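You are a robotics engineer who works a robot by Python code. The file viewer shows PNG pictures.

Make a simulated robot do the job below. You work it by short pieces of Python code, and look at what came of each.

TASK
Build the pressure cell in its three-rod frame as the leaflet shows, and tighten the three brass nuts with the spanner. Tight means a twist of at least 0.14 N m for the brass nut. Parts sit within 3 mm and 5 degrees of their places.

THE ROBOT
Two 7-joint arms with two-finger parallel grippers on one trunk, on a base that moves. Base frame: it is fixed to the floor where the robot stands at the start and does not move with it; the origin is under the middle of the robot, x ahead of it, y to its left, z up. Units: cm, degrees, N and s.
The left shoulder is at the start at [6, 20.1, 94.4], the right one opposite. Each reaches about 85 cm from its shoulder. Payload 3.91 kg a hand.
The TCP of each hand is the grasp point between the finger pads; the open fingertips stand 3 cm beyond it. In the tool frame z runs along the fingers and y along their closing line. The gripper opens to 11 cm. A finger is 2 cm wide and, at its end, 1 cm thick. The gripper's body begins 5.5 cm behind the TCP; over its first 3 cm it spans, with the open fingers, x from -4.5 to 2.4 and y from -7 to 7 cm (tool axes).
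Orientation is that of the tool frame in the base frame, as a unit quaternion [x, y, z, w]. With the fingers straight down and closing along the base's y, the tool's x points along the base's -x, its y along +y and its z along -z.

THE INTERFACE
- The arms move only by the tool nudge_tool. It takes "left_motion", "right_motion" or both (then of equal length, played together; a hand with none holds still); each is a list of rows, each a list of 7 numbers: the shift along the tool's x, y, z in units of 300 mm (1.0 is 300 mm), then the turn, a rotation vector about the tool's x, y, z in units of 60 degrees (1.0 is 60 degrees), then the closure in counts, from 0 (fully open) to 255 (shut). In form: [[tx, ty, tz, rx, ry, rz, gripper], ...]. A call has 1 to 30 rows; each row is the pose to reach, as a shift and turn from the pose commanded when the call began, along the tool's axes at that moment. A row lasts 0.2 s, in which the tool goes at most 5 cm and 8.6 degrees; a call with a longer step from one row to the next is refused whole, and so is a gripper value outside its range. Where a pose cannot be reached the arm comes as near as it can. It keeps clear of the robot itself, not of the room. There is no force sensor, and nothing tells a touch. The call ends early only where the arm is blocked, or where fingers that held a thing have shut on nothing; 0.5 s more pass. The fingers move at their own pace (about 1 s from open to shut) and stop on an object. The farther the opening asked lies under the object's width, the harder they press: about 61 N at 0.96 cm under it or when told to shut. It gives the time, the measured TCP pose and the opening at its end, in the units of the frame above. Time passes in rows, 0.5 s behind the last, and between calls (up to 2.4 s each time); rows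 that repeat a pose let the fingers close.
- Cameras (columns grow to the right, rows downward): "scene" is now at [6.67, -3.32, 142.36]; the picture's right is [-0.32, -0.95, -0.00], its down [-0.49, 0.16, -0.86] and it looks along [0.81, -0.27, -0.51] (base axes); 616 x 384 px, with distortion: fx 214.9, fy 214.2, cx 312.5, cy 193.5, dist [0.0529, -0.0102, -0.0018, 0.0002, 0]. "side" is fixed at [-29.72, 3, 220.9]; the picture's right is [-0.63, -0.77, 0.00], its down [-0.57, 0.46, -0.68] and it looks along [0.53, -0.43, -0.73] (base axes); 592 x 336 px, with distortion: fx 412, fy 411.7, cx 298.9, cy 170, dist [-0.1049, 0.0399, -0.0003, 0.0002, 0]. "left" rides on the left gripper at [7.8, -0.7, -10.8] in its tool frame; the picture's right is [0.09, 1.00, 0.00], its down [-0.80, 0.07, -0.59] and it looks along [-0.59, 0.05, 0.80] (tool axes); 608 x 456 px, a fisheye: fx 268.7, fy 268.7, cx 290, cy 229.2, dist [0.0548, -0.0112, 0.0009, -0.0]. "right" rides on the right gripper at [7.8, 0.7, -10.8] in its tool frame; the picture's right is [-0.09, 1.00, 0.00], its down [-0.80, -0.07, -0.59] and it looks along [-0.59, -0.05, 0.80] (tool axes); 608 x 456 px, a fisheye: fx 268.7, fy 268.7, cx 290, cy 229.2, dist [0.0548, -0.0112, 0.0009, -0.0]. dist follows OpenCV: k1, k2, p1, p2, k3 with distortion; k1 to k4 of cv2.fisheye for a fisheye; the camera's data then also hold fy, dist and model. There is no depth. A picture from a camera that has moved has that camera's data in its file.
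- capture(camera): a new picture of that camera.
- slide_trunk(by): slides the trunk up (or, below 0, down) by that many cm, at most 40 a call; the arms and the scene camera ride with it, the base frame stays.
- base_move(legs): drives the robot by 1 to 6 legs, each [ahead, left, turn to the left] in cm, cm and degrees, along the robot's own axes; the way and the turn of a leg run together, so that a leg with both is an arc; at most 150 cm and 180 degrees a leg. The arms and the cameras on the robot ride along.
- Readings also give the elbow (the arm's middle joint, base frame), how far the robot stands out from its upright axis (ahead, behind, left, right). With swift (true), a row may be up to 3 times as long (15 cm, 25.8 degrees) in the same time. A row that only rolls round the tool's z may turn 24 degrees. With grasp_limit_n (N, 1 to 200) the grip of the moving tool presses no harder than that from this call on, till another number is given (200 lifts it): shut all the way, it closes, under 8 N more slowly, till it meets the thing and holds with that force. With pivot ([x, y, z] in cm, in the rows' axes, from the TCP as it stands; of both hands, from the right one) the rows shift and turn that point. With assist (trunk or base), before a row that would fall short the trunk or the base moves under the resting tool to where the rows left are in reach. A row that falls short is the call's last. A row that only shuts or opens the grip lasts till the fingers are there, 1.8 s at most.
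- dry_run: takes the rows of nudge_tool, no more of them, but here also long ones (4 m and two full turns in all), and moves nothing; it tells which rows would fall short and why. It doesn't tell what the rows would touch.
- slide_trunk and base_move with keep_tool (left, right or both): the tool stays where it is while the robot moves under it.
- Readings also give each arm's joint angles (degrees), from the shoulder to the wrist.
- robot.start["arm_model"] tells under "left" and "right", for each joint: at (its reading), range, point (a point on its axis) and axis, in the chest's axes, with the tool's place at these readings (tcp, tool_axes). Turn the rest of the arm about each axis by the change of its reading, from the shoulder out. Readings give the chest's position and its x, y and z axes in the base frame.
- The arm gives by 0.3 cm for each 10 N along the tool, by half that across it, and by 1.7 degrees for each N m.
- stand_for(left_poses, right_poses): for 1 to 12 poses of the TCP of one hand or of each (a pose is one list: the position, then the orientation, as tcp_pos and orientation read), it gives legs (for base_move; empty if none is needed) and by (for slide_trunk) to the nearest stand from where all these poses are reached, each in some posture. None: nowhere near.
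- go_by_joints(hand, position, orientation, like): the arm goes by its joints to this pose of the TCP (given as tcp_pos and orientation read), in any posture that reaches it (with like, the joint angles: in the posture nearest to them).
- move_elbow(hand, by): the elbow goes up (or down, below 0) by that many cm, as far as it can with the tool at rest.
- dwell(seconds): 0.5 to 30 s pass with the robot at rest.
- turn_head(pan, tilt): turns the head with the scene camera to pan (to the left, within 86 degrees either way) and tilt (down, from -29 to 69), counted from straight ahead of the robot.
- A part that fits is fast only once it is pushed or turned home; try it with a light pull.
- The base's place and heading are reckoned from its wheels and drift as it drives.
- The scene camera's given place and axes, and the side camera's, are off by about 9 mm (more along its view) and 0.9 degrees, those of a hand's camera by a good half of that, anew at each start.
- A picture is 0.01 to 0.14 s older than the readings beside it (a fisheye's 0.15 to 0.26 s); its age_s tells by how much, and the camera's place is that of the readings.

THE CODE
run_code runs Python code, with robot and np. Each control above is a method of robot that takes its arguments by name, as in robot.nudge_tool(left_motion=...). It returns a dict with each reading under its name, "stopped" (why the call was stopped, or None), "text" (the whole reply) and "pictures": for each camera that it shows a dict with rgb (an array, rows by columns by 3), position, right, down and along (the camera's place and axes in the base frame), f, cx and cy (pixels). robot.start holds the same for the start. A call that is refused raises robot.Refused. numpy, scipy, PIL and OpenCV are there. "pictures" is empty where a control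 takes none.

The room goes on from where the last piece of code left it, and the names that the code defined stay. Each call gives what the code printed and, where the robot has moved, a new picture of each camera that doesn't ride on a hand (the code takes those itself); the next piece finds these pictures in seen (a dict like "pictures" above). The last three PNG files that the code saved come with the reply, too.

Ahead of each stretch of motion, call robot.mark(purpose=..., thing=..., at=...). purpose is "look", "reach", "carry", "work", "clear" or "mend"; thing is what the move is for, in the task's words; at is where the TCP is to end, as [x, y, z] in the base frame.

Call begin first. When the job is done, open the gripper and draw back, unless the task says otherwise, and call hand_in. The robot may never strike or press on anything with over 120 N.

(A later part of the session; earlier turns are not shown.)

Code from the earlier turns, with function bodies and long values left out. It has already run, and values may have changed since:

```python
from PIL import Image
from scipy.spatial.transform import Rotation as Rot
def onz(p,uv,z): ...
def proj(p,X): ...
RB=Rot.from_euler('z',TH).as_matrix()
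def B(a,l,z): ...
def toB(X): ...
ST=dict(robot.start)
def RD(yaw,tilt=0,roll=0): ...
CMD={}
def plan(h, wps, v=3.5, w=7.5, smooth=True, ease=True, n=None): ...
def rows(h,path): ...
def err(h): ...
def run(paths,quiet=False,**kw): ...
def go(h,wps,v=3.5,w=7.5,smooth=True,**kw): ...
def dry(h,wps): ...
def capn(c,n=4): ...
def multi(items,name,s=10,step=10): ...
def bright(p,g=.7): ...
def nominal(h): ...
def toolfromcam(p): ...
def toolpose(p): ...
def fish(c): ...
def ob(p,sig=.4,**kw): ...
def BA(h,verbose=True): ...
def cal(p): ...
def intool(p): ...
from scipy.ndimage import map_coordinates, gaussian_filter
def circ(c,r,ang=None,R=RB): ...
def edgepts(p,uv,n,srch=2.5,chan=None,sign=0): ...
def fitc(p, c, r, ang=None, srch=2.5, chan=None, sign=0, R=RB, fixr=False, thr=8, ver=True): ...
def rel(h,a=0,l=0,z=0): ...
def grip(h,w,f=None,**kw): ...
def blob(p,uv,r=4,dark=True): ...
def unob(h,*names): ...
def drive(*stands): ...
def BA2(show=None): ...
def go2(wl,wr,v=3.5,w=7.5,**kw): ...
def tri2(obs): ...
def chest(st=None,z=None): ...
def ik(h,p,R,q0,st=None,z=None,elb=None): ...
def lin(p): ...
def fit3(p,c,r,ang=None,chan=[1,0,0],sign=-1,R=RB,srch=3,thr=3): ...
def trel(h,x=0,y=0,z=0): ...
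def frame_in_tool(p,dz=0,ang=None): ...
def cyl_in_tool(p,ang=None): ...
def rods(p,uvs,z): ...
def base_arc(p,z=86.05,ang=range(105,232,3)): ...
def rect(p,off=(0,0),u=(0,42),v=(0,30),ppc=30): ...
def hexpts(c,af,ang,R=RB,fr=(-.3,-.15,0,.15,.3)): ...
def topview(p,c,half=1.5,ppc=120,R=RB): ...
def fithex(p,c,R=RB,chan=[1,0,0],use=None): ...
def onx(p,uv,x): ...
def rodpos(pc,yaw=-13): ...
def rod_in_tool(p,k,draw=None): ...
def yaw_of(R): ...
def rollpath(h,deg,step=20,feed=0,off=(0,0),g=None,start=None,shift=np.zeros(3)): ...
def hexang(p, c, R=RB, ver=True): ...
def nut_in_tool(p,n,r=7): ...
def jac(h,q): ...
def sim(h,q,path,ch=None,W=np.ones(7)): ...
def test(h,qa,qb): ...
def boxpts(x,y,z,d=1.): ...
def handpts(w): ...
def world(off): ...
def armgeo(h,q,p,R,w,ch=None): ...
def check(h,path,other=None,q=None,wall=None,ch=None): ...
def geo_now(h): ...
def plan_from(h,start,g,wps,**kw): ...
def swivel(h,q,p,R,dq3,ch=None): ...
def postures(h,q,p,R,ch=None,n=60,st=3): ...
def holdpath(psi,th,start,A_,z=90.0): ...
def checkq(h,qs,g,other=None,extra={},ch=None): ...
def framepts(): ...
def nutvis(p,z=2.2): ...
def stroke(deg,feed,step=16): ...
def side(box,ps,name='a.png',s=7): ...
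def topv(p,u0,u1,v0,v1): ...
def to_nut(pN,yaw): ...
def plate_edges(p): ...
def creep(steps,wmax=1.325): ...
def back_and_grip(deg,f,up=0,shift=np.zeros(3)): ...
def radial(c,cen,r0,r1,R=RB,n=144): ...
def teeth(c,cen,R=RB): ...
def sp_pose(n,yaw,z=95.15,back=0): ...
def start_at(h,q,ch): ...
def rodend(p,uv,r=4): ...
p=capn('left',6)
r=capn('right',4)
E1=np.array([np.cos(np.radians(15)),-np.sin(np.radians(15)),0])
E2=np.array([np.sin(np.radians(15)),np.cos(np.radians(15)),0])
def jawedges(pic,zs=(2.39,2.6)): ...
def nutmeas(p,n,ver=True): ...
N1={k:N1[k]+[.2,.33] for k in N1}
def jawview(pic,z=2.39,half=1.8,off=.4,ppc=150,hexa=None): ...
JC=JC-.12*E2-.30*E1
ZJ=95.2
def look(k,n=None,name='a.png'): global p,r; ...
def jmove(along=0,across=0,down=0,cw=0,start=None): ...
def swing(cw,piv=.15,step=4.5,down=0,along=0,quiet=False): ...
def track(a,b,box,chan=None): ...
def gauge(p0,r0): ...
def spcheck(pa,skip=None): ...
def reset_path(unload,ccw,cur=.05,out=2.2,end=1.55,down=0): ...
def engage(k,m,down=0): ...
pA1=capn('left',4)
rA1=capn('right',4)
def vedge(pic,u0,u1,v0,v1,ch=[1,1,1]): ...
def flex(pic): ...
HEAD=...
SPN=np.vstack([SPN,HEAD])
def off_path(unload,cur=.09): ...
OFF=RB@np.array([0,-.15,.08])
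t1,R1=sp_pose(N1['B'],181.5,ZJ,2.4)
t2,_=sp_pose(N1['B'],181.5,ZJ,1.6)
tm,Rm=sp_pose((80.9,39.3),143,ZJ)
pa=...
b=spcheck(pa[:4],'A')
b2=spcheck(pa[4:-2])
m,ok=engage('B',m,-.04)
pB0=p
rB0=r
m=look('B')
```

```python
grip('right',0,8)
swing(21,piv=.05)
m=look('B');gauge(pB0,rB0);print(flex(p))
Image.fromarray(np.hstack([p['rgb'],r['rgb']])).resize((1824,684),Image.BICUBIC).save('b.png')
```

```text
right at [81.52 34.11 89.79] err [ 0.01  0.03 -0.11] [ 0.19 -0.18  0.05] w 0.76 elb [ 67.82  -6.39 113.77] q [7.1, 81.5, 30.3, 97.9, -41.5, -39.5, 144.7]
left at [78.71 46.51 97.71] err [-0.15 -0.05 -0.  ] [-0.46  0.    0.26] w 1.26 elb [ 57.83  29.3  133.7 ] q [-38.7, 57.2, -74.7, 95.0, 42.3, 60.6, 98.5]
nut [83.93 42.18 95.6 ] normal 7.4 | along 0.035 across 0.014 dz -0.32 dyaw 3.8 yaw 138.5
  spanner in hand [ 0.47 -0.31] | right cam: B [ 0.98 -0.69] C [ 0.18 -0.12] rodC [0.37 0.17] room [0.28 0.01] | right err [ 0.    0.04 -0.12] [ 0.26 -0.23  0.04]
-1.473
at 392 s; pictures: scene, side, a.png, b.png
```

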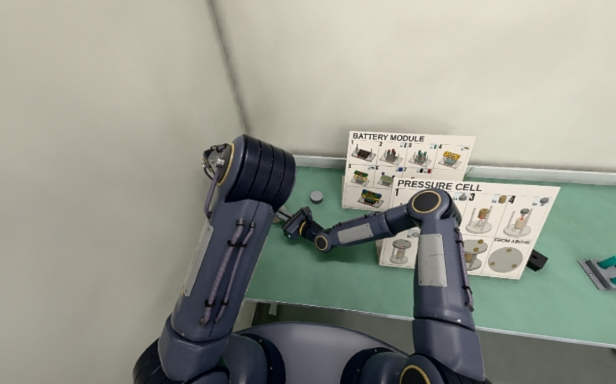

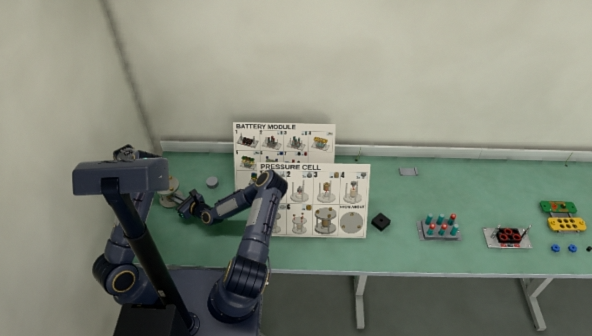

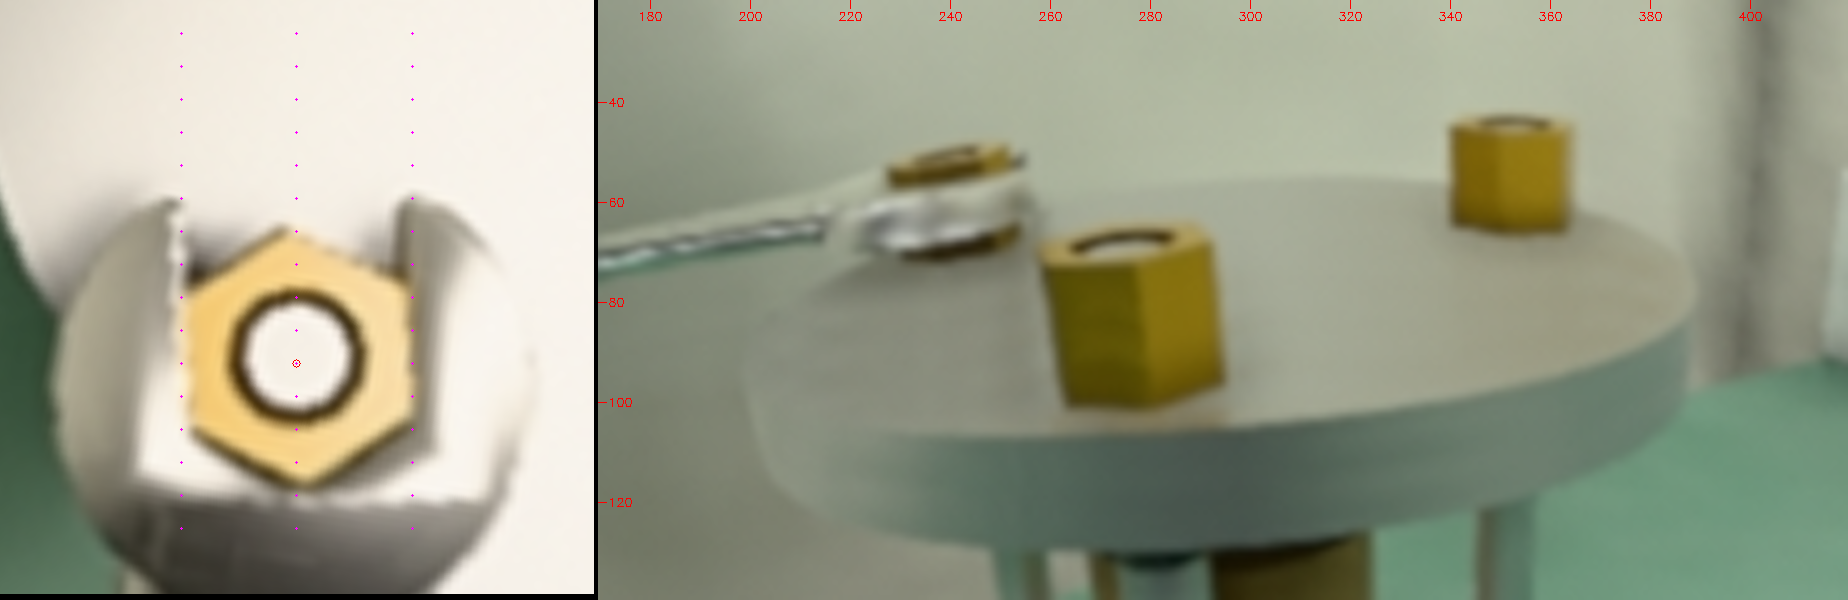

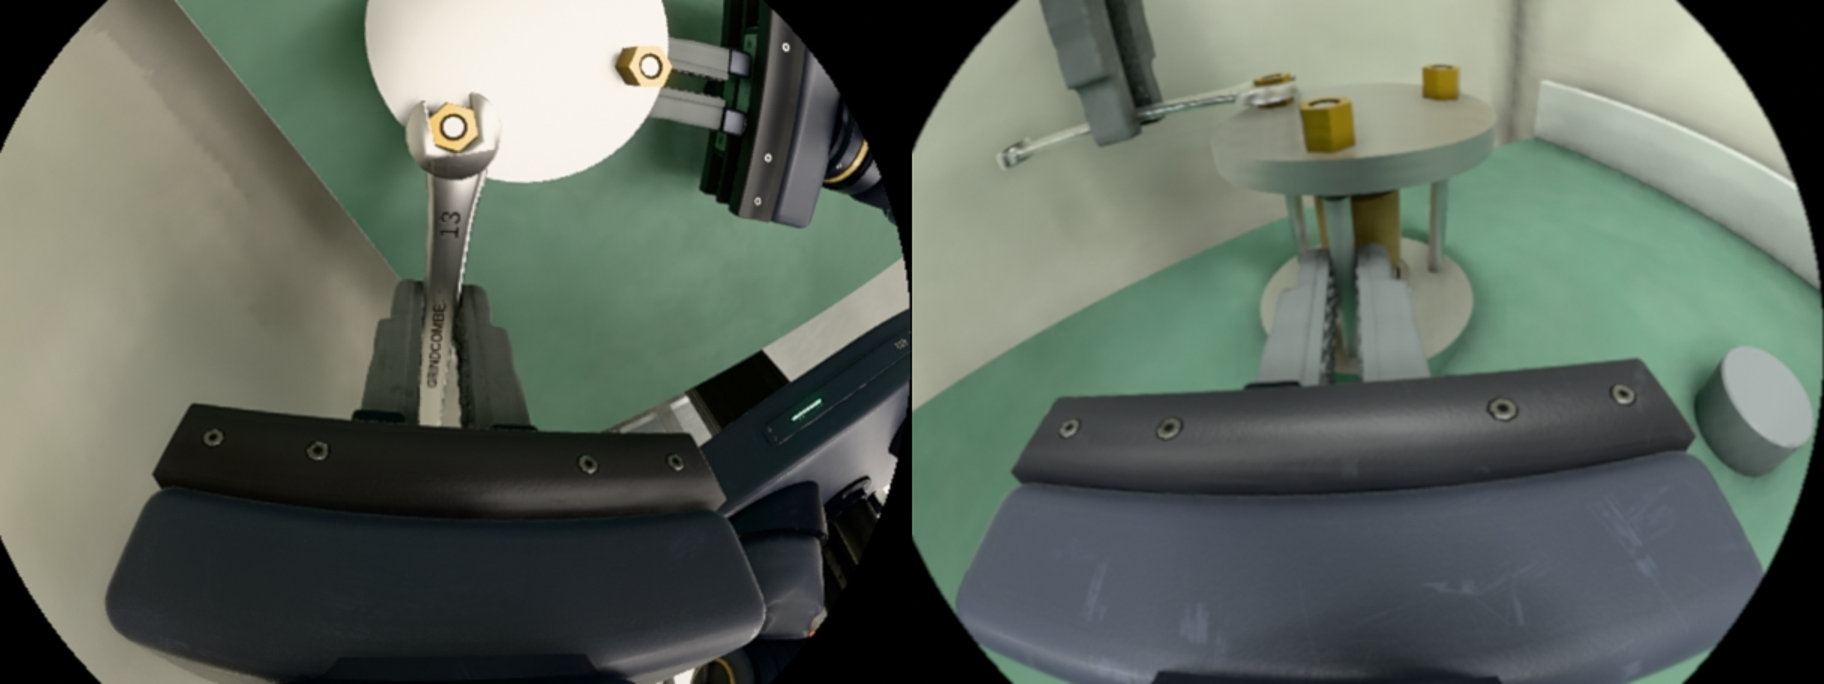

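```python
pa=reset_path(3.7,64,cur=.04,end=1.6);b=spcheck(pa,'B');check('left',pa)
if b.min()>.8:
    run({'left':pa});m=look('B');print(flex(p))
    m,ok=engage('B',m);print(ok,flex(p));pB1=p;rB1=r;gauge(pB0,rB0)
```

```text
clear: wall, right hand, nuts [1.4 2.6 2.8]
{'wall': (1.4, 'body', 3)}
  q end [-53.36  70.71 -85.52 100.27  56.49  68.68 162.74] min [-54.  57. -86.  95.  43.  59. 101.] max [-40.  71. -76. 104.  57.  69. 163.] elbow [ 54.27  19.92 129.54]
left at [76.72 38.46 97.57] err [ 0.06  0.01 -0.14] [-0.1  -0.06  0.12] w 1.26 elb [ 54.27  19.28 129.73] q [-53.4, 70.7, -86.0, 100.7, 56.7, 68.7, 162.1]
nut [84.2  42.13 95.6 ] normal 7.1 | along 1.571 across 0.11 dz -0.44 dyaw -0.3 yaw -157.6
-1.436
nut [84.19 42.15 95.6 ] normal 7.9 | along 0.934 across 0.02 dz -0.31 dyaw 0.6 yaw -157.6
nut [84.27 42.28 95.6 ] normal 7.6 | along 0.244 across 0.026 dz -0.32 dyaw 0.3 yaw -157.7
True -1.438
  spanner in hand [-10.96   4.23] | right cam: B [ 0.19 -0.39] C [ 0.24 -0.34] rodC [0.26 0.29] room [ 0.23 -0.18] | right err [ 0.    0.04 -0.14] [ 0.26 -0.23  0.04]
at 397 s; pictures: scene, side, a.png
```

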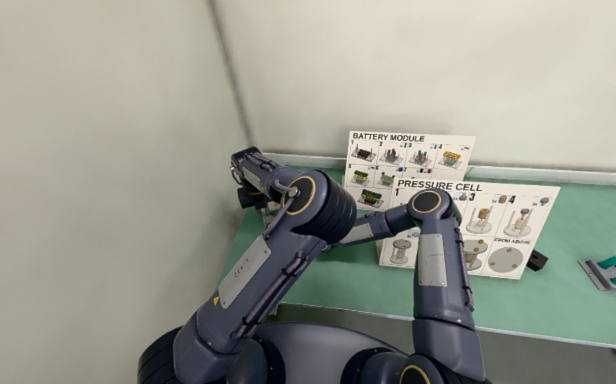

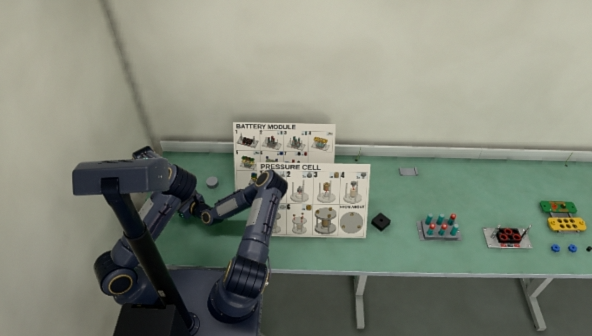

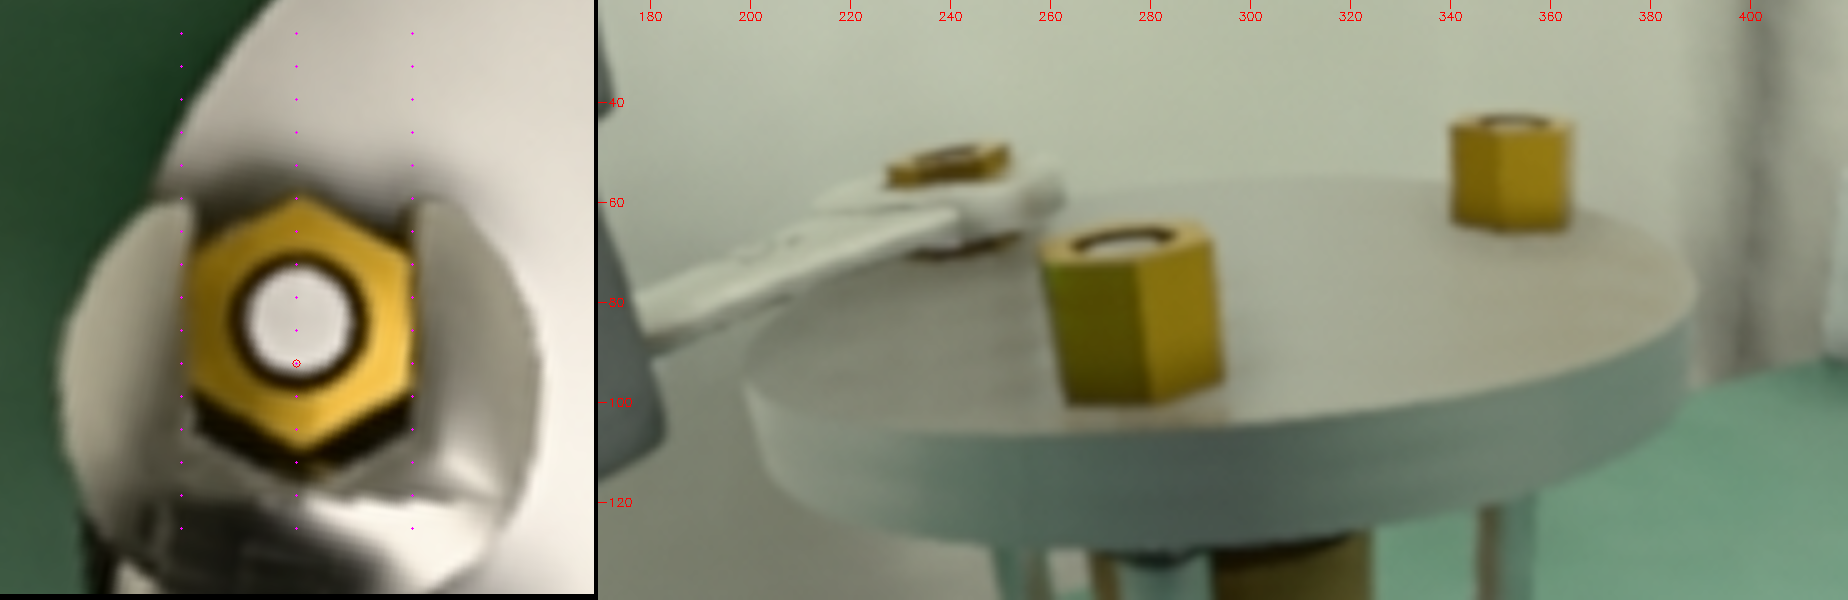

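```python
def vedges(q): print('   plate under L/front/right',vedge(q,215,225,116,132),vedge(q,258,266,122,138),vedge(q,362,372,106,122),'A top',vedge(q,268,282,59,68,[0,0,1]),'C top',vedge(q,346,358,37,46,[0,0,1]),'base',vedge(q,340,350,228,250))
vedges(rB0);vedges(rB1)
swing(32,piv=.1,down=-.08)
m=look('B');gauge(pB1,rB1);print(flex(p));vedges(r)
```

```text
plate under L/front/right 125.0 130.07 115.57 A top 65.36 C top 42.43 base 237.18
   plate under L/front/right 122.41 129.56 114.86 A top 64.44 C top 42.12 base 236.78
left at [77.46 43.13 97.68] err [ 0.05  0.05 -0.11] [-0.36  0.02  0.92] w 1.26 elb [ 56.25  24.38 131.93] q [-46.4, 63.8, -81.8, 98.9, 50.5, 64.5, 129.0]
nut [84.2  42.28 95.6 ] normal 40.2 | along 0.058 across -0.069 dz -0.32 dyaw 4.2 yaw 171.0
  spanner in hand [-0.09  2.96] | right cam: B [ 5.37 -1.66] C [5.28 0.43] rodC [4.25 0.43] room [1.79 0.45] | right err [-0.09  0.17 -0.02] [ 0.26 -0.1   0.28]
-1.539
   plate under L/front/right 122.21 131.81 115.85 A top 64.12 C top 42.77 base 238.16
at 399 s; pictures: scene, side, a.png
```

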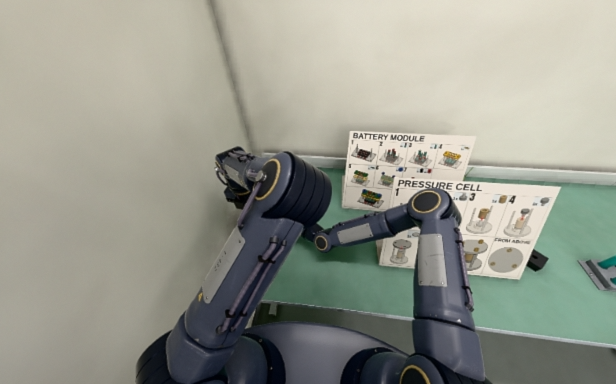

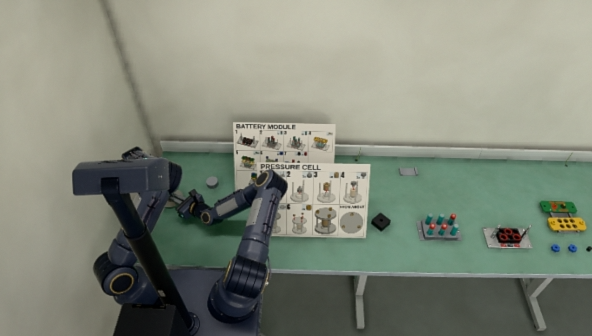

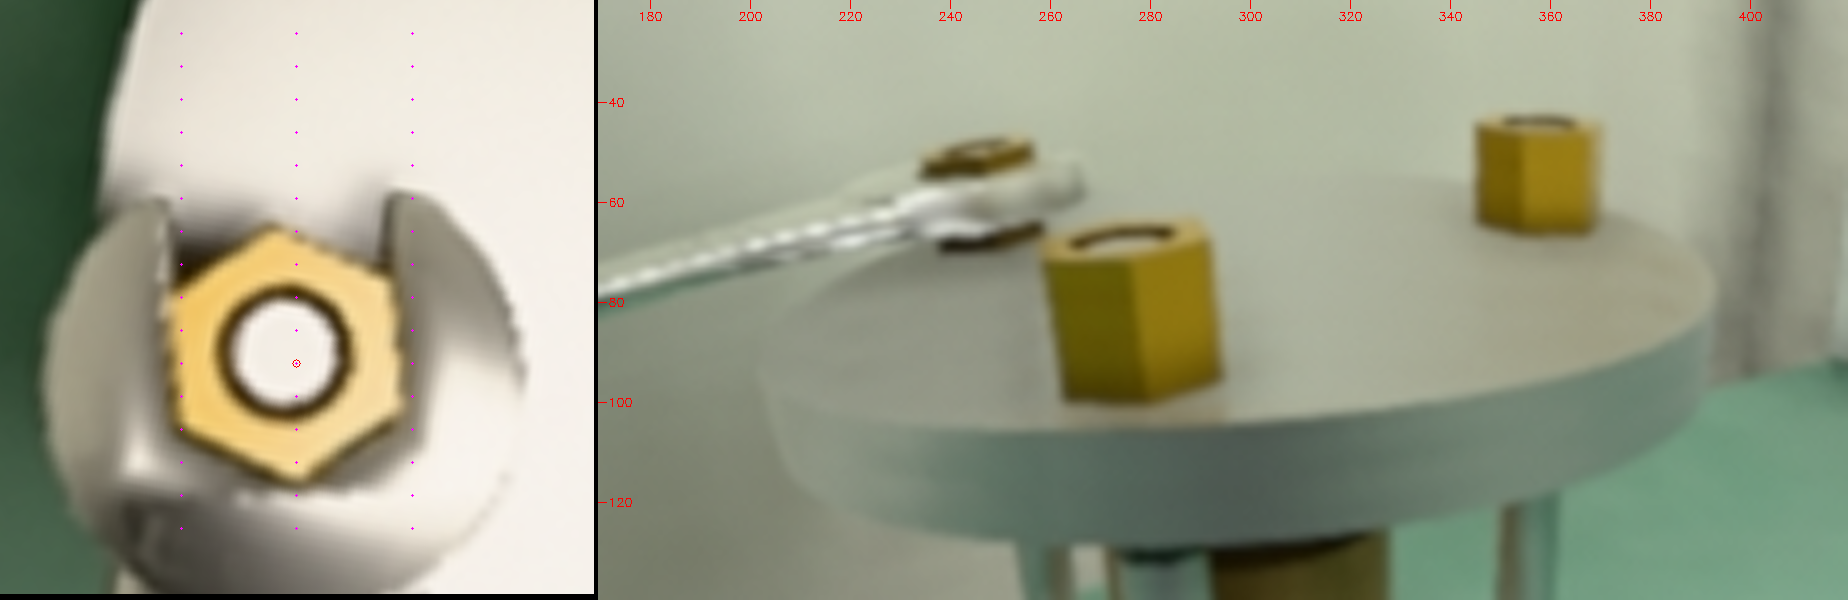

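```python
pB2=p;rB2=r
swing(8,piv=.1,along=-.18,step=3)
m=look('B');gauge(pB2,rB2);print(flex(p));nutmeas(p,N1['A']);nutmeas(pB2,N1['A']);nutmeas(pB1,N1['A']);nutmeas(pB0,N1['A'])
```

```text
left at [77.55 43.82 97.73] err [ 0.13 -0.18 -0.06] [-0.38 -0.43  1.18] w 1.27 elb [ 56.22  25.52 132.62] q [-45.2, 61.8, -80.4, 98.9, 48.9, 62.7, 121.2]
nut [84.18 42.23 95.6 ] normal 33.4 | along 0.053 across -0.088 dz -0.19 dyaw 5.1 yaw 163.3
  spanner in hand [-0.19 -0.39] | right cam: B [ 0.78 -0.23] C [ 1.18 -0.03] rodC [0.92 0.31] room [0.29 0.08] | right err [-0.15  0.16 -0.02] [ 0.26 -0.1   0.28]
-1.563
nut [82.22 35.95 95.6 ] normal 35.0 | along -1.721 across 6.248 dz -0.16 dyaw 6.7 yaw 163.3
nut [82.24 36.01 95.6 ] normal 30.2 | along -2.547 across 5.959 dz -0.28 dyaw -5.8 yaw 171.0
nut [82.72 35.86 95.6 ] normal 34.3 | along -4.877 across 4.192 dz -0.31 dyaw 27.0 yaw -157.7
nut [82.85 35.85 95.6 ] normal 33.5 | along -2.778 across 5.746 dz -0.36 dyaw -12.5 yaw -179.0
at 400 s; pictures: scene, side, a.png
```

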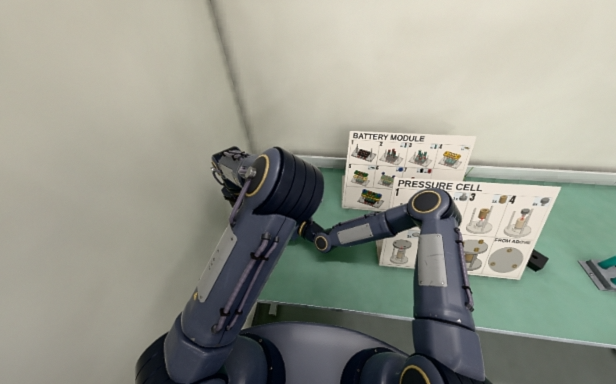

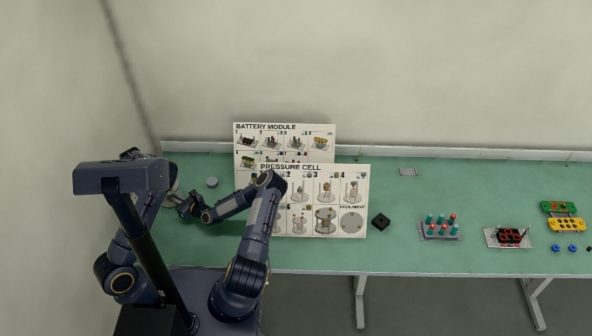

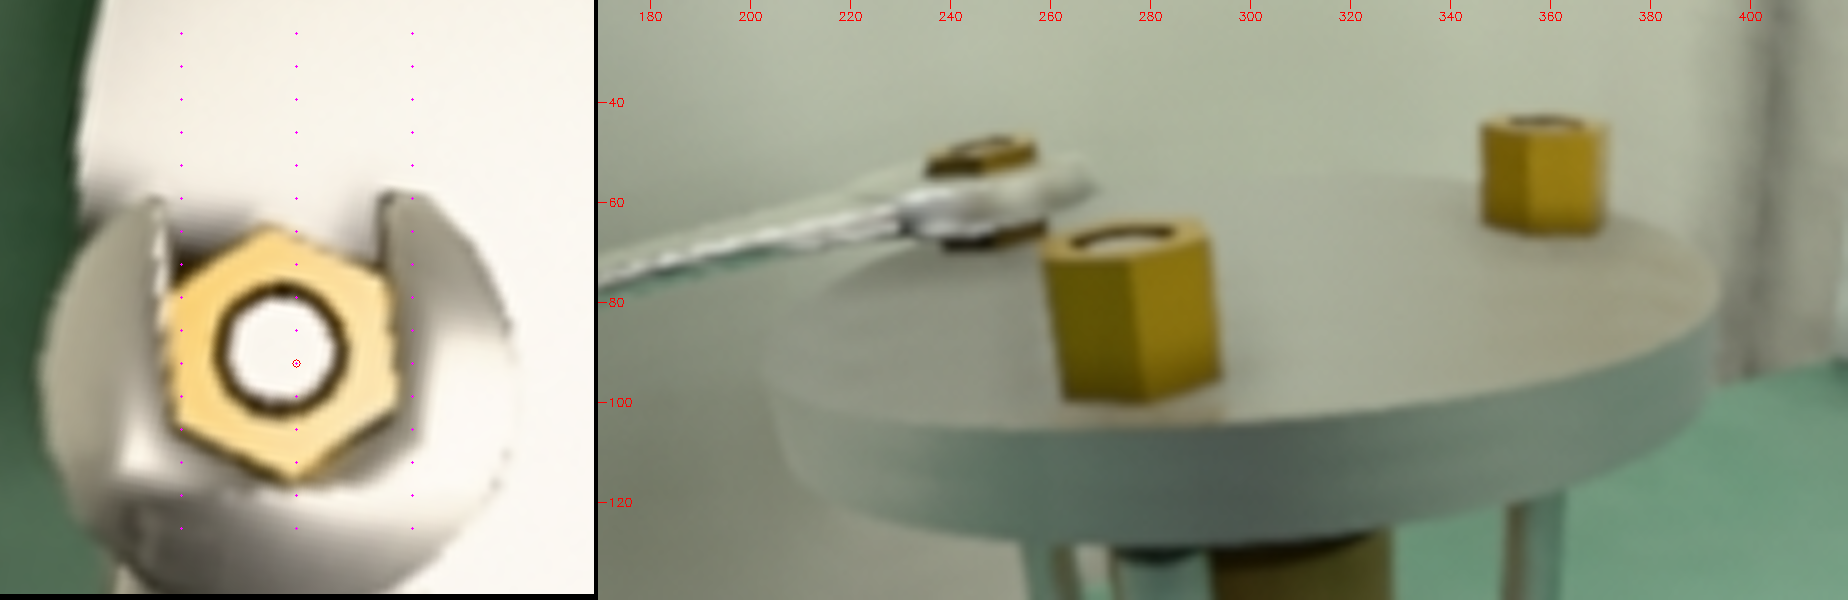

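```python
N1['A']=np.array([82.42,35.92]);N1['B']=np.array([84.2,42.2]);N1['C']=np.array([88.75,37.52])
print(proj(cal(pB1),B(88.9,37.7,95.6)));mC=nutmeas(pB1,(88.95,37.7))
yC=mC[1]-3+15;yC=(yC+75)%60-75;print('yaw C',yC)
pa=off_path(5.3,.06)
t1,R1=sp_pose(N1['C'],yC,ZJ+.1,2.6);t2,_=sp_pose(N1['C'],yC,ZJ+.1,1.9)
s0_=pa[-1][0]
wp=[(s0_+[0,0,2.6]+RB@np.array([0.3,-.5,0]),RD(155),None),(B(83,40.5,101.2),RD(90),None),(B(91,35,101),RD(10),None),(t1+[0,0,2.2]+RB@np.array([-.6,.7,0]),RD(yC+12),None),(t1,R1,None)]
pa+=plan_from('left',pa[-1][:2],0,wp,w=8.3,v=2.5,ease=False)+[((t1+t2)/2,R1,0),(t2,R1,0)]
b=spcheck(pa[:4],'B');b2=spcheck(pa[4:-2]);check('left',pa,other=geo_now('right'));print(len(pa))
```

```text
[434.12  50.76]
nut [89.06 37.71 95.6 ] normal 3.6 | along 1.295 across 6.564 dz -0.33 dyaw -3.7 yaw -157.7
yaw C -44.38537467242901
clear: wall, right hand, nuts [5.6 5.9 3.9]
clear: wall, right hand, nuts [5.4 5.5 1. ]
{'o_fing': (7.4, 'fing', 0), 'o_cam': (7.9, 'body', 3), 'wall': (5.6, 'body', 4)}
  q end [-19.47  68.27 -32.66  41.58  10.4   76.14 -40.03] min [-50.  55. -82.  38.  10.  62. -40.] max [-19.  70. -33. 104.  49.  79. 126.] elbow [ 65.21  34.31 125.66]
32
at 400 s; pictures: none, as the robot has not moved
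```

```python
yC=-46
pa=off_path(5.3,.06);del pa[1]
t1,R1=sp_pose(N1['C'],yC,ZJ+.1,2.6);t2,_=sp_pose(N1['C'],yC,ZJ+.1,1.9)
wp=[(s0_+[0,0,2.6]+RB@np.array([0.3,-.5,0]),RD(155),None),(B(83,40.5,101.2),RD(90),None),(B(91,35,101),RD(10),None),(t1+[0,0,2.2]+RB@np.array([-.6,.7,0]),RD(yC+12),None),(t1,R1,None)]
pa+=plan_from('left',pa[-1][:2],0,wp,w=8.4,v=2.5,ease=False)+[(t2,R1,0)];print(len(pa))
robot.mark(purpose='reach',thing='third brass nut',at=[float(x) for x in sp_pose(N1['C'],yC,ZJ)[0]])
run({'left':pa});m=look('C');gauge(pB2,rB1);print(flex(p))
```

```text
30
left at [95.32 32.03 97.67] err [ 0.06  0.2  -0.02] [-0.23 -0.1  -0.05] w 1.26 elb [ 64.89  34.07 126.19] q [-20.0, 67.2, -32.8, 43.5, 10.5, 75.1, -42.1]
nut [88.65 37.62 95.6 ] normal 59.3 | along 2.003 across -0.176 dz -0.42 dyaw 0.2 yaw -46.0
  spanner in hand [-6.37  2.04] | right cam: B [6.72 0.64] C [6.14 0.14] rodC [ 5.22 -0.03] room [1.57 5.89] | right err [-0.1   0.11 -0.09] [0.14 0.01 0.28]
-1.461
at 407 s; pictures: scene, side, a.png
```

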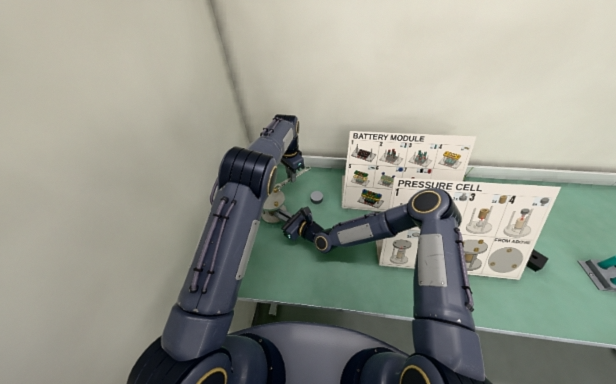

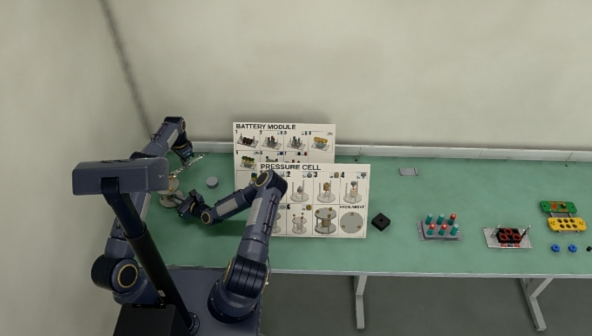

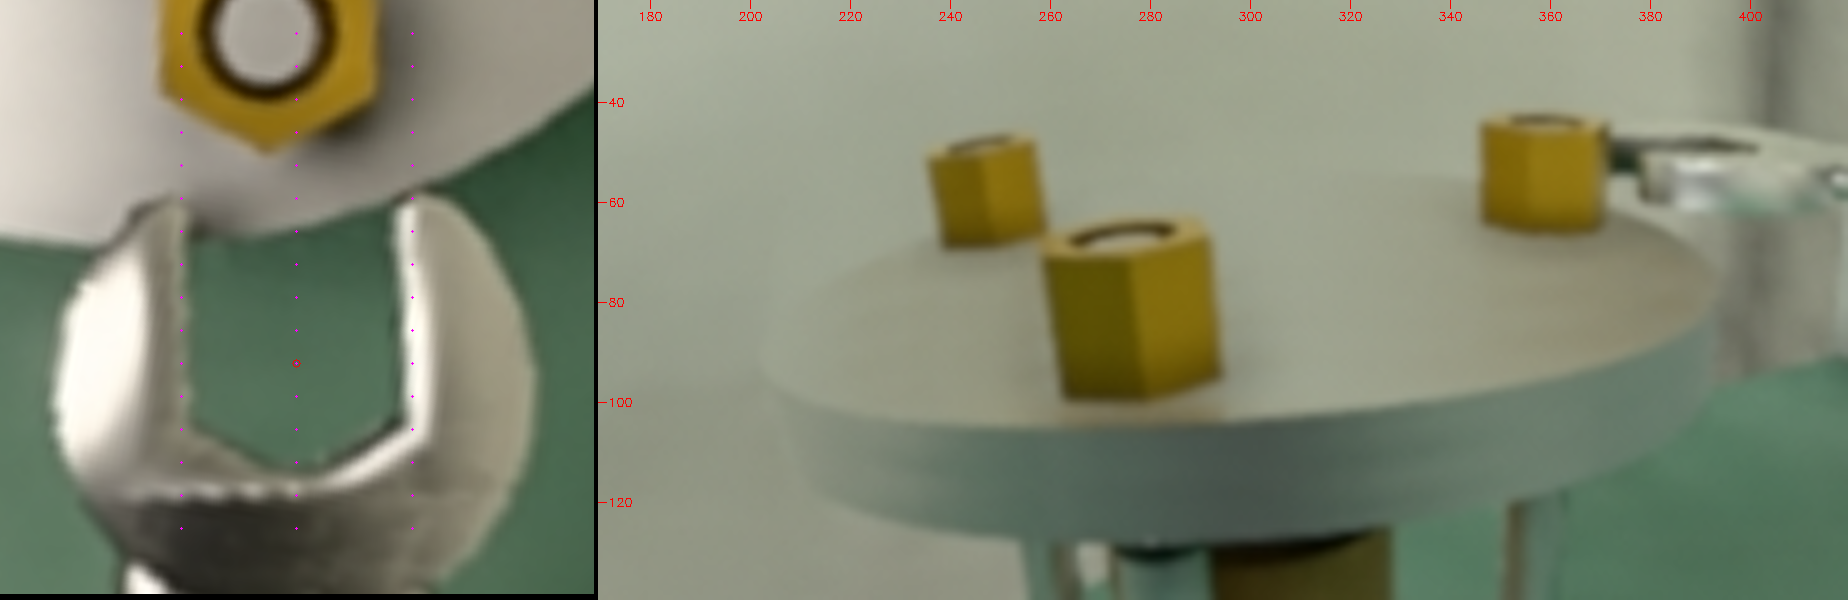

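```python
N1['C']=m[0][:2].copy()
go2([jmove(.5,-.176,0)],[(CMD['right'][0]+RB@np.array([-.1,.08,0]),None,None)],v=.4)
m=look('C')
if abs(m[2][1])<.13:
    m,ok=engage('C',m);print(ok,flex(p));pC0=p;rC0=r
```

```text
left at [94.86 32.1  97.69] err [0.12 0.16 0.  ] [-0.24 -0.22  0.12] w 1.26 elb [ 64.45  34.25 126.87] q [-20.6, 66.2, -32.9, 45.8, 10.4, 73.9, -42.1]
right at [81.41 34.19 89.81] err [-0.    0.03 -0.09] [ 0.08 -0.06  0.21] w 0.77 elb [ 67.82  -6.11 113.33] q [7.1, 81.5, 30.3, 98.1, -41.4, -39.7, 144.5]
nut [88.82 37.42 95.6 ] normal 59.6 | along 1.364 across 0.001 dz -0.41 dyaw 0.5 yaw -45.9
nut [88.93 37.48 95.6 ] normal 58.0 | along 0.823 across -0.013 dz -0.49 dyaw -1.5 yaw -45.5
nut [88.71 37.44 95.6 ] normal 59.6 | along 0.287 across -0.016 dz -0.46 dyaw 0.1 yaw -45.5
True -1.455
at 409 s; pictures: scene, side, a.png
```

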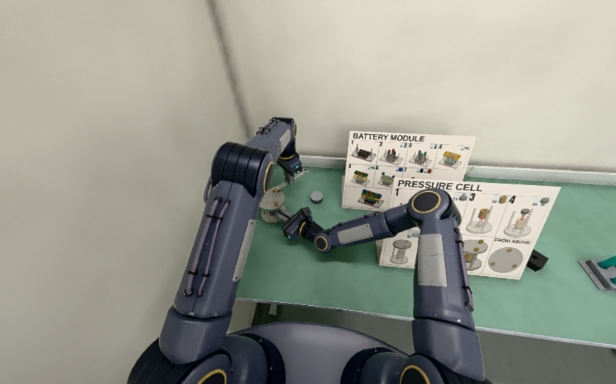

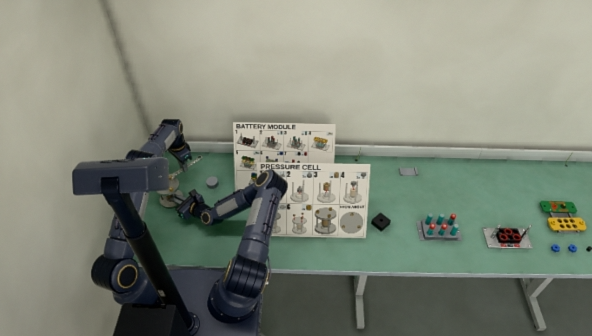

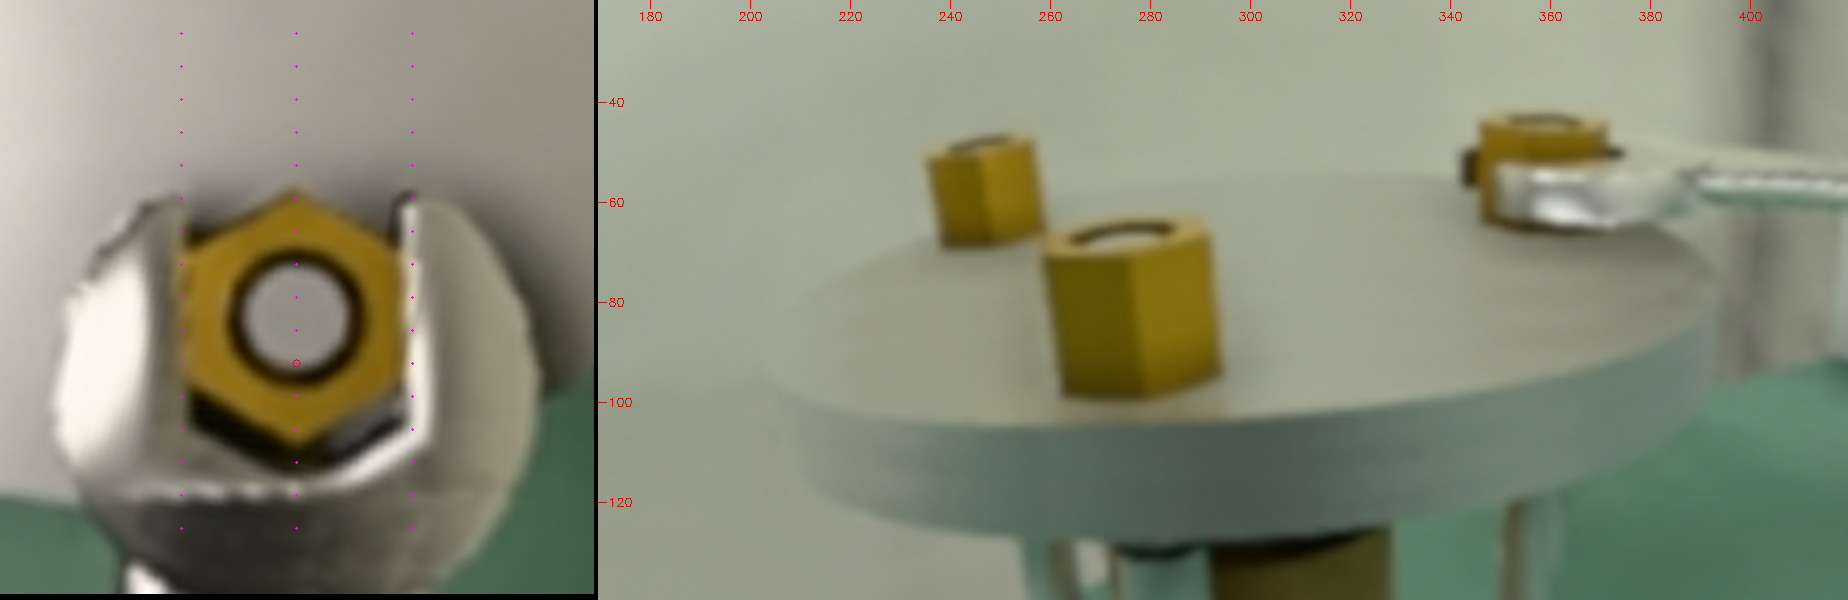

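```python
for y in(-80,-95,-105): spcheck([(*sp_pose(N1['C'],y,ZJ),0)],'C')
def gauge(p0,r0):
    print('  flex',round(flex(p)-flex(p0),3),'| right cam: B',track(r0,r,(229,42,264,60),[1,0,-1]),'rodC',track(r0,r,(345,130,369,178)),'room',track(r0,r,(100,140,180,200)),'| right err',*err('right'))
robot.mark(purpose='work',thing='third brass nut',at=[float(x) for x in sp_pose(N1['C'],-85,ZJ)[0]])
CMD_z=CMD['left'][0][2]
swing(16,piv=.2,down=-.1,along=.04)
m=look('C');gauge(pC0,rC0)
```

```text
clear: wall, right hand, nuts [9.  5.7 4.2]
clear: wall, right hand, nuts [9.  3.2 4.2]
clear: wall, right hand, nuts [9.  2.1 4.1]
left at [92.24 31.12 97.72] err [ 0.08 -0.29 -0.07] [-0.65 -0.35  1.7 ] w 1.27 elb [ 63.03  34.68 129.65] q [-22.9, 61.3, -29.9, 55.8, 7.1, 68.5, -54.2]
nut [88.57 36.7  95.6 ] normal 48.5 | along 0.077 across -0.186 dz -0.37 dyaw 3.4 yaw -59.9
  flex -0.165 | right cam: B [10.78 -2.  ] rodC [8.72 2.55] room [ 0.55 -0.65] | right err [-0.59  0.12  0.04] [ 0.22 -0.01  0.77]
at 410 s; pictures: scene, side, a.png
```

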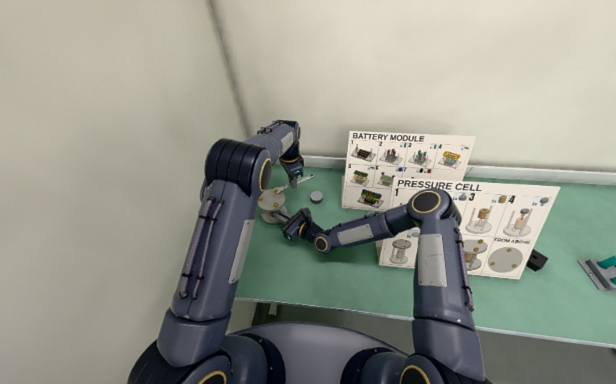

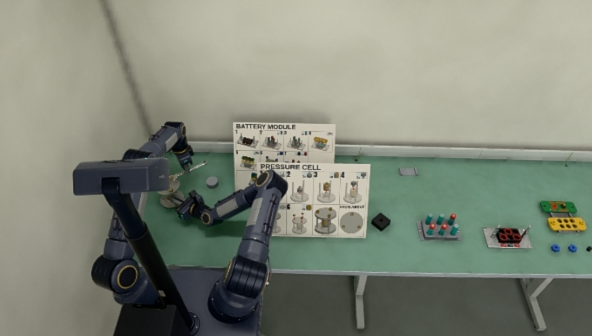

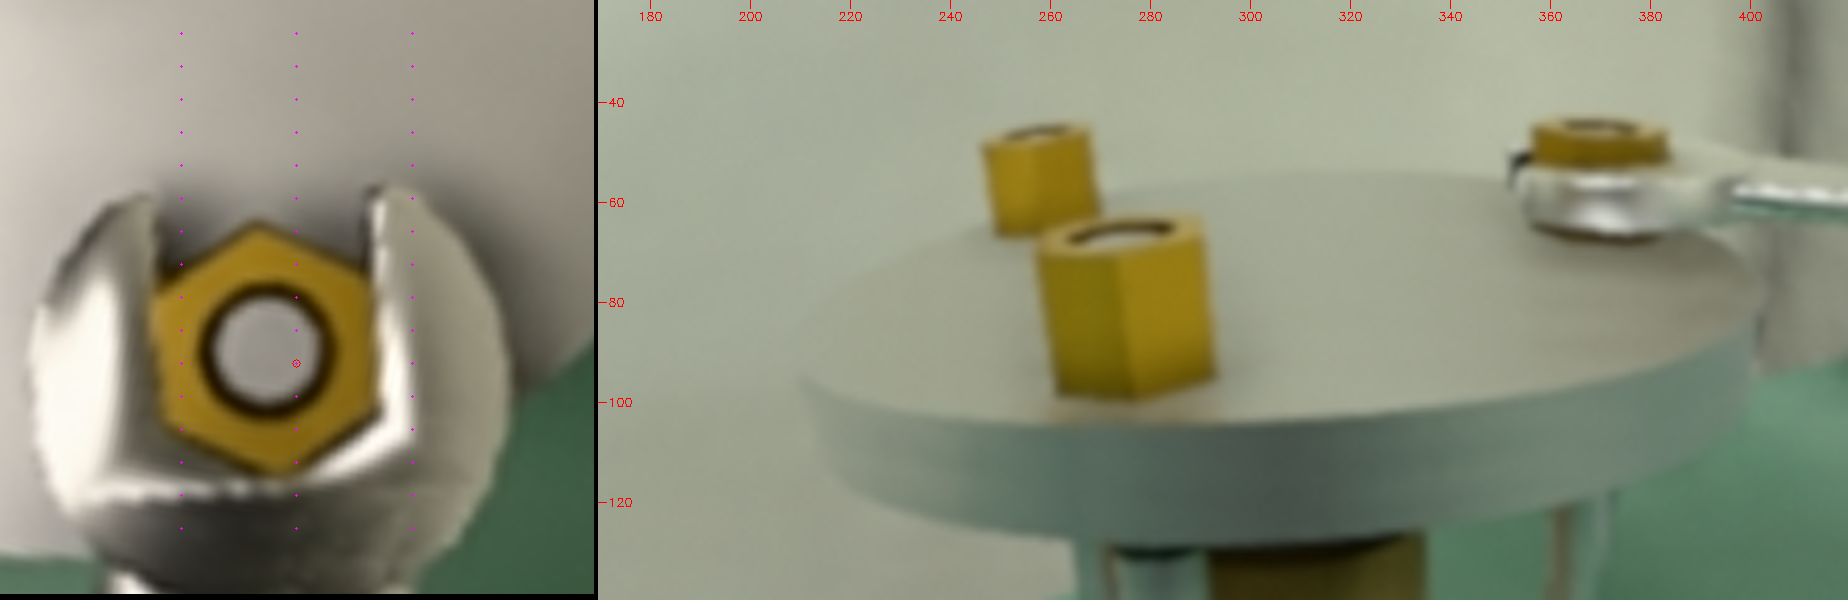

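```python
pC1=capn('left',8);rC1=capn('right',4)
multi([(pC0,(150,0,420,130)),(pC1,(150,0,420,130))],'a.png',3,20)
for q in(pC0,pC1):
    c=cal(q);print(proj(c,B(*N1['A'],95.6)),proj(c,B(*N1['B'],95.6)))
for q in(rB1,rC0,rC1):
    c=cal(q);out={}
    multi([(rC0,(225,30,400,110))],'b.png',8,20)
multi([(rC1,(225,30,400,110))],'c.png',8,20)
print(ST['left_joint angles'],ST['right_width'])
```

```text
[179.84   3.71] [319.34 -62.41]
[174.56  29.28] [289.43 -68.06]
[-22.9, 61.3, -29.9, 55.8, 7.1, 68.5, -54.2] 0.77
at 410 s; pictures: a.png, b.png, c.png
```

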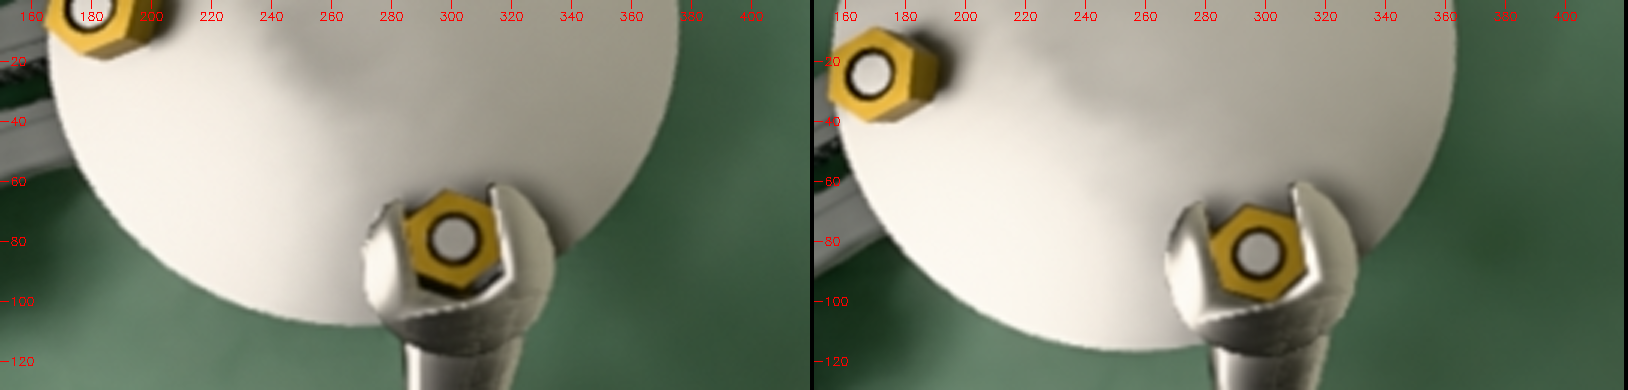

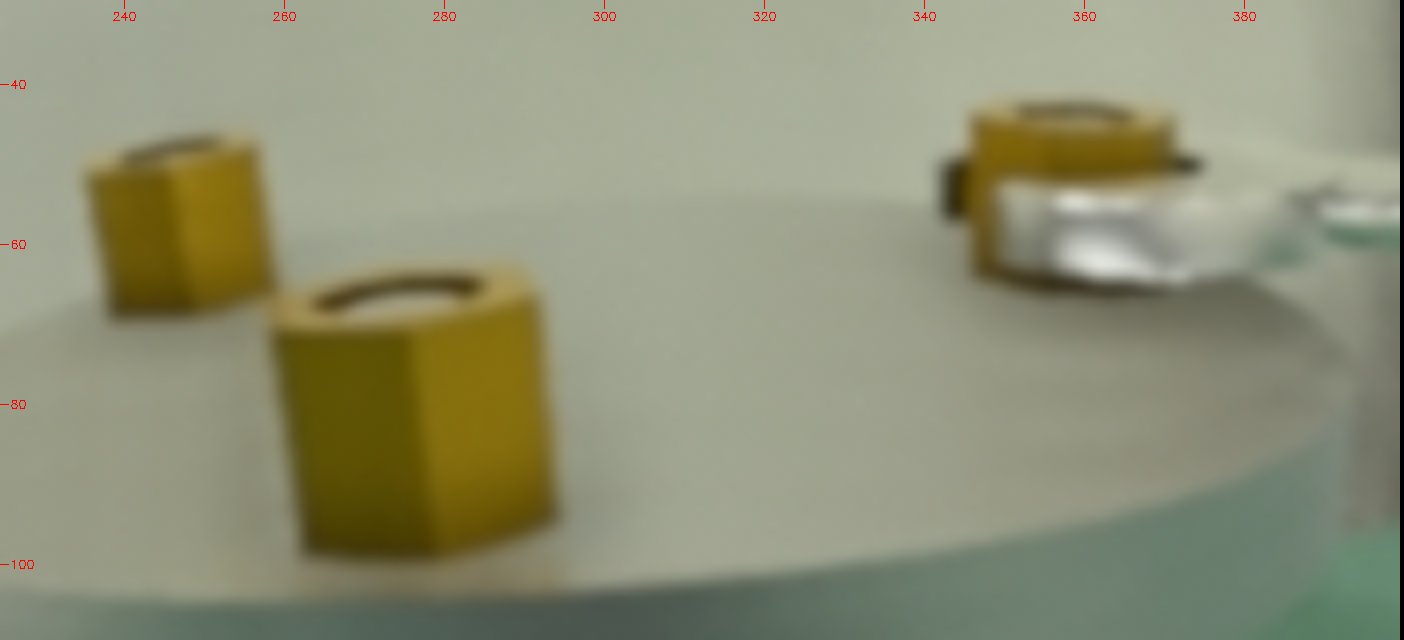

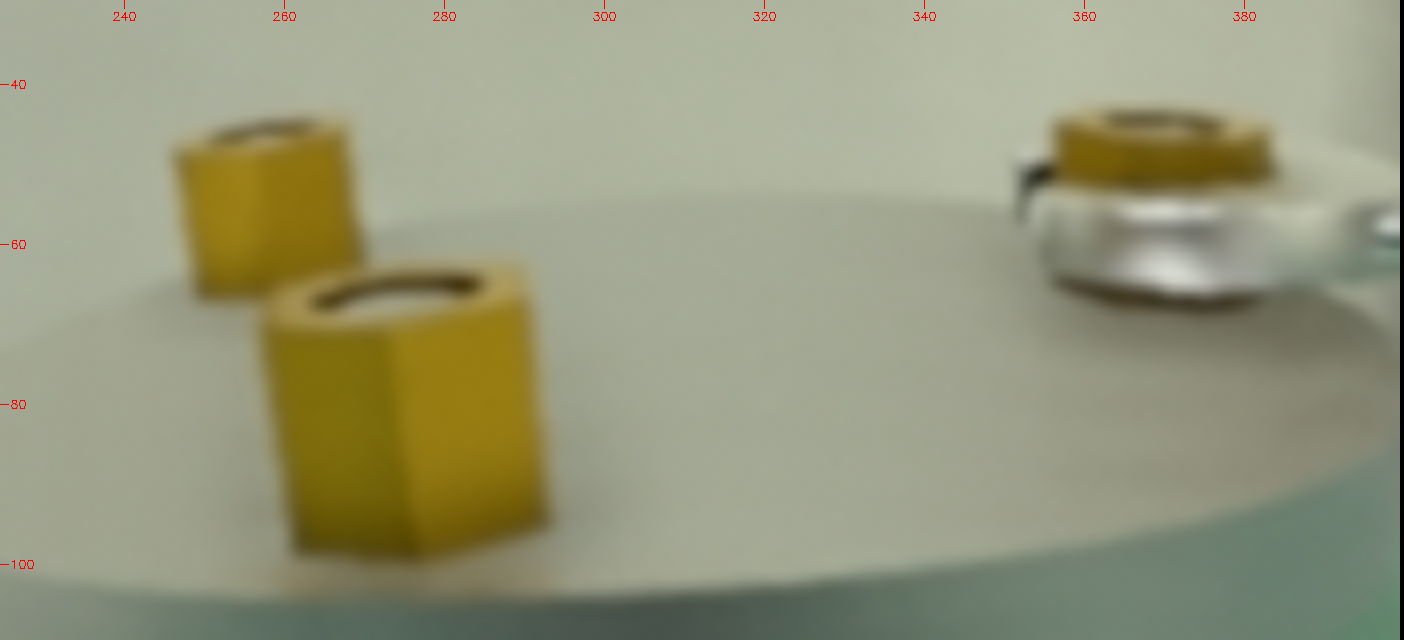

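```python
def hexphase(c,x):
    im=lin(c)['rgb'].astype(float);f=(im[...,0]-im[...,2])/(im.sum(2)+10);ang=np.arange(0,360,3.);z=0
    for r_ in(.66,.69,.72,.75):
        uv=proj(c,circ(x,r_,ang));z=z+(map_coordinates(f,[uv[:,1],uv[:,0]],order=3)*np.exp(6j*np.radians(ang))).sum()
    return (np.degrees(np.angle(z))/6+30)%60
for q,ua,uc in((pC0,(179.0,2.0),(300.6,79.2)),(pC1,(168,24.2),(297.5,83.8))):
    c=cal(q);a=onz(c,ua,95.55);x=onz(c,uc,95.55);d=toB(x-a);ang=np.degrees(np.arctan2(d[1],d[0]));h=hexphase(c,onz(c,uc,95.6));h2=hexang(c,onz(c,uc,95.6),ver=False)[1]
    print(toB(a),toB(x),np.linalg.norm(d).round(2),'AC dir',ang.round(1),'hex',h.round(1),h2.round(1),'rel',(h-ang).round(1),(h2-ang).round(1))
```

```text
[82.31 35.94 95.55] [88.71 37.44 95.55] 6.57 AC dir 13.2 hex 60.0 59.6 rel 46.8 46.4
[81.99 35.98 95.55] [88.55 36.71 95.55] 6.61 AC dir 6.3 hex 49.3 50.0 rel 43.0 43.7
at 410 s; pictures: none, as the robot has not moved
```

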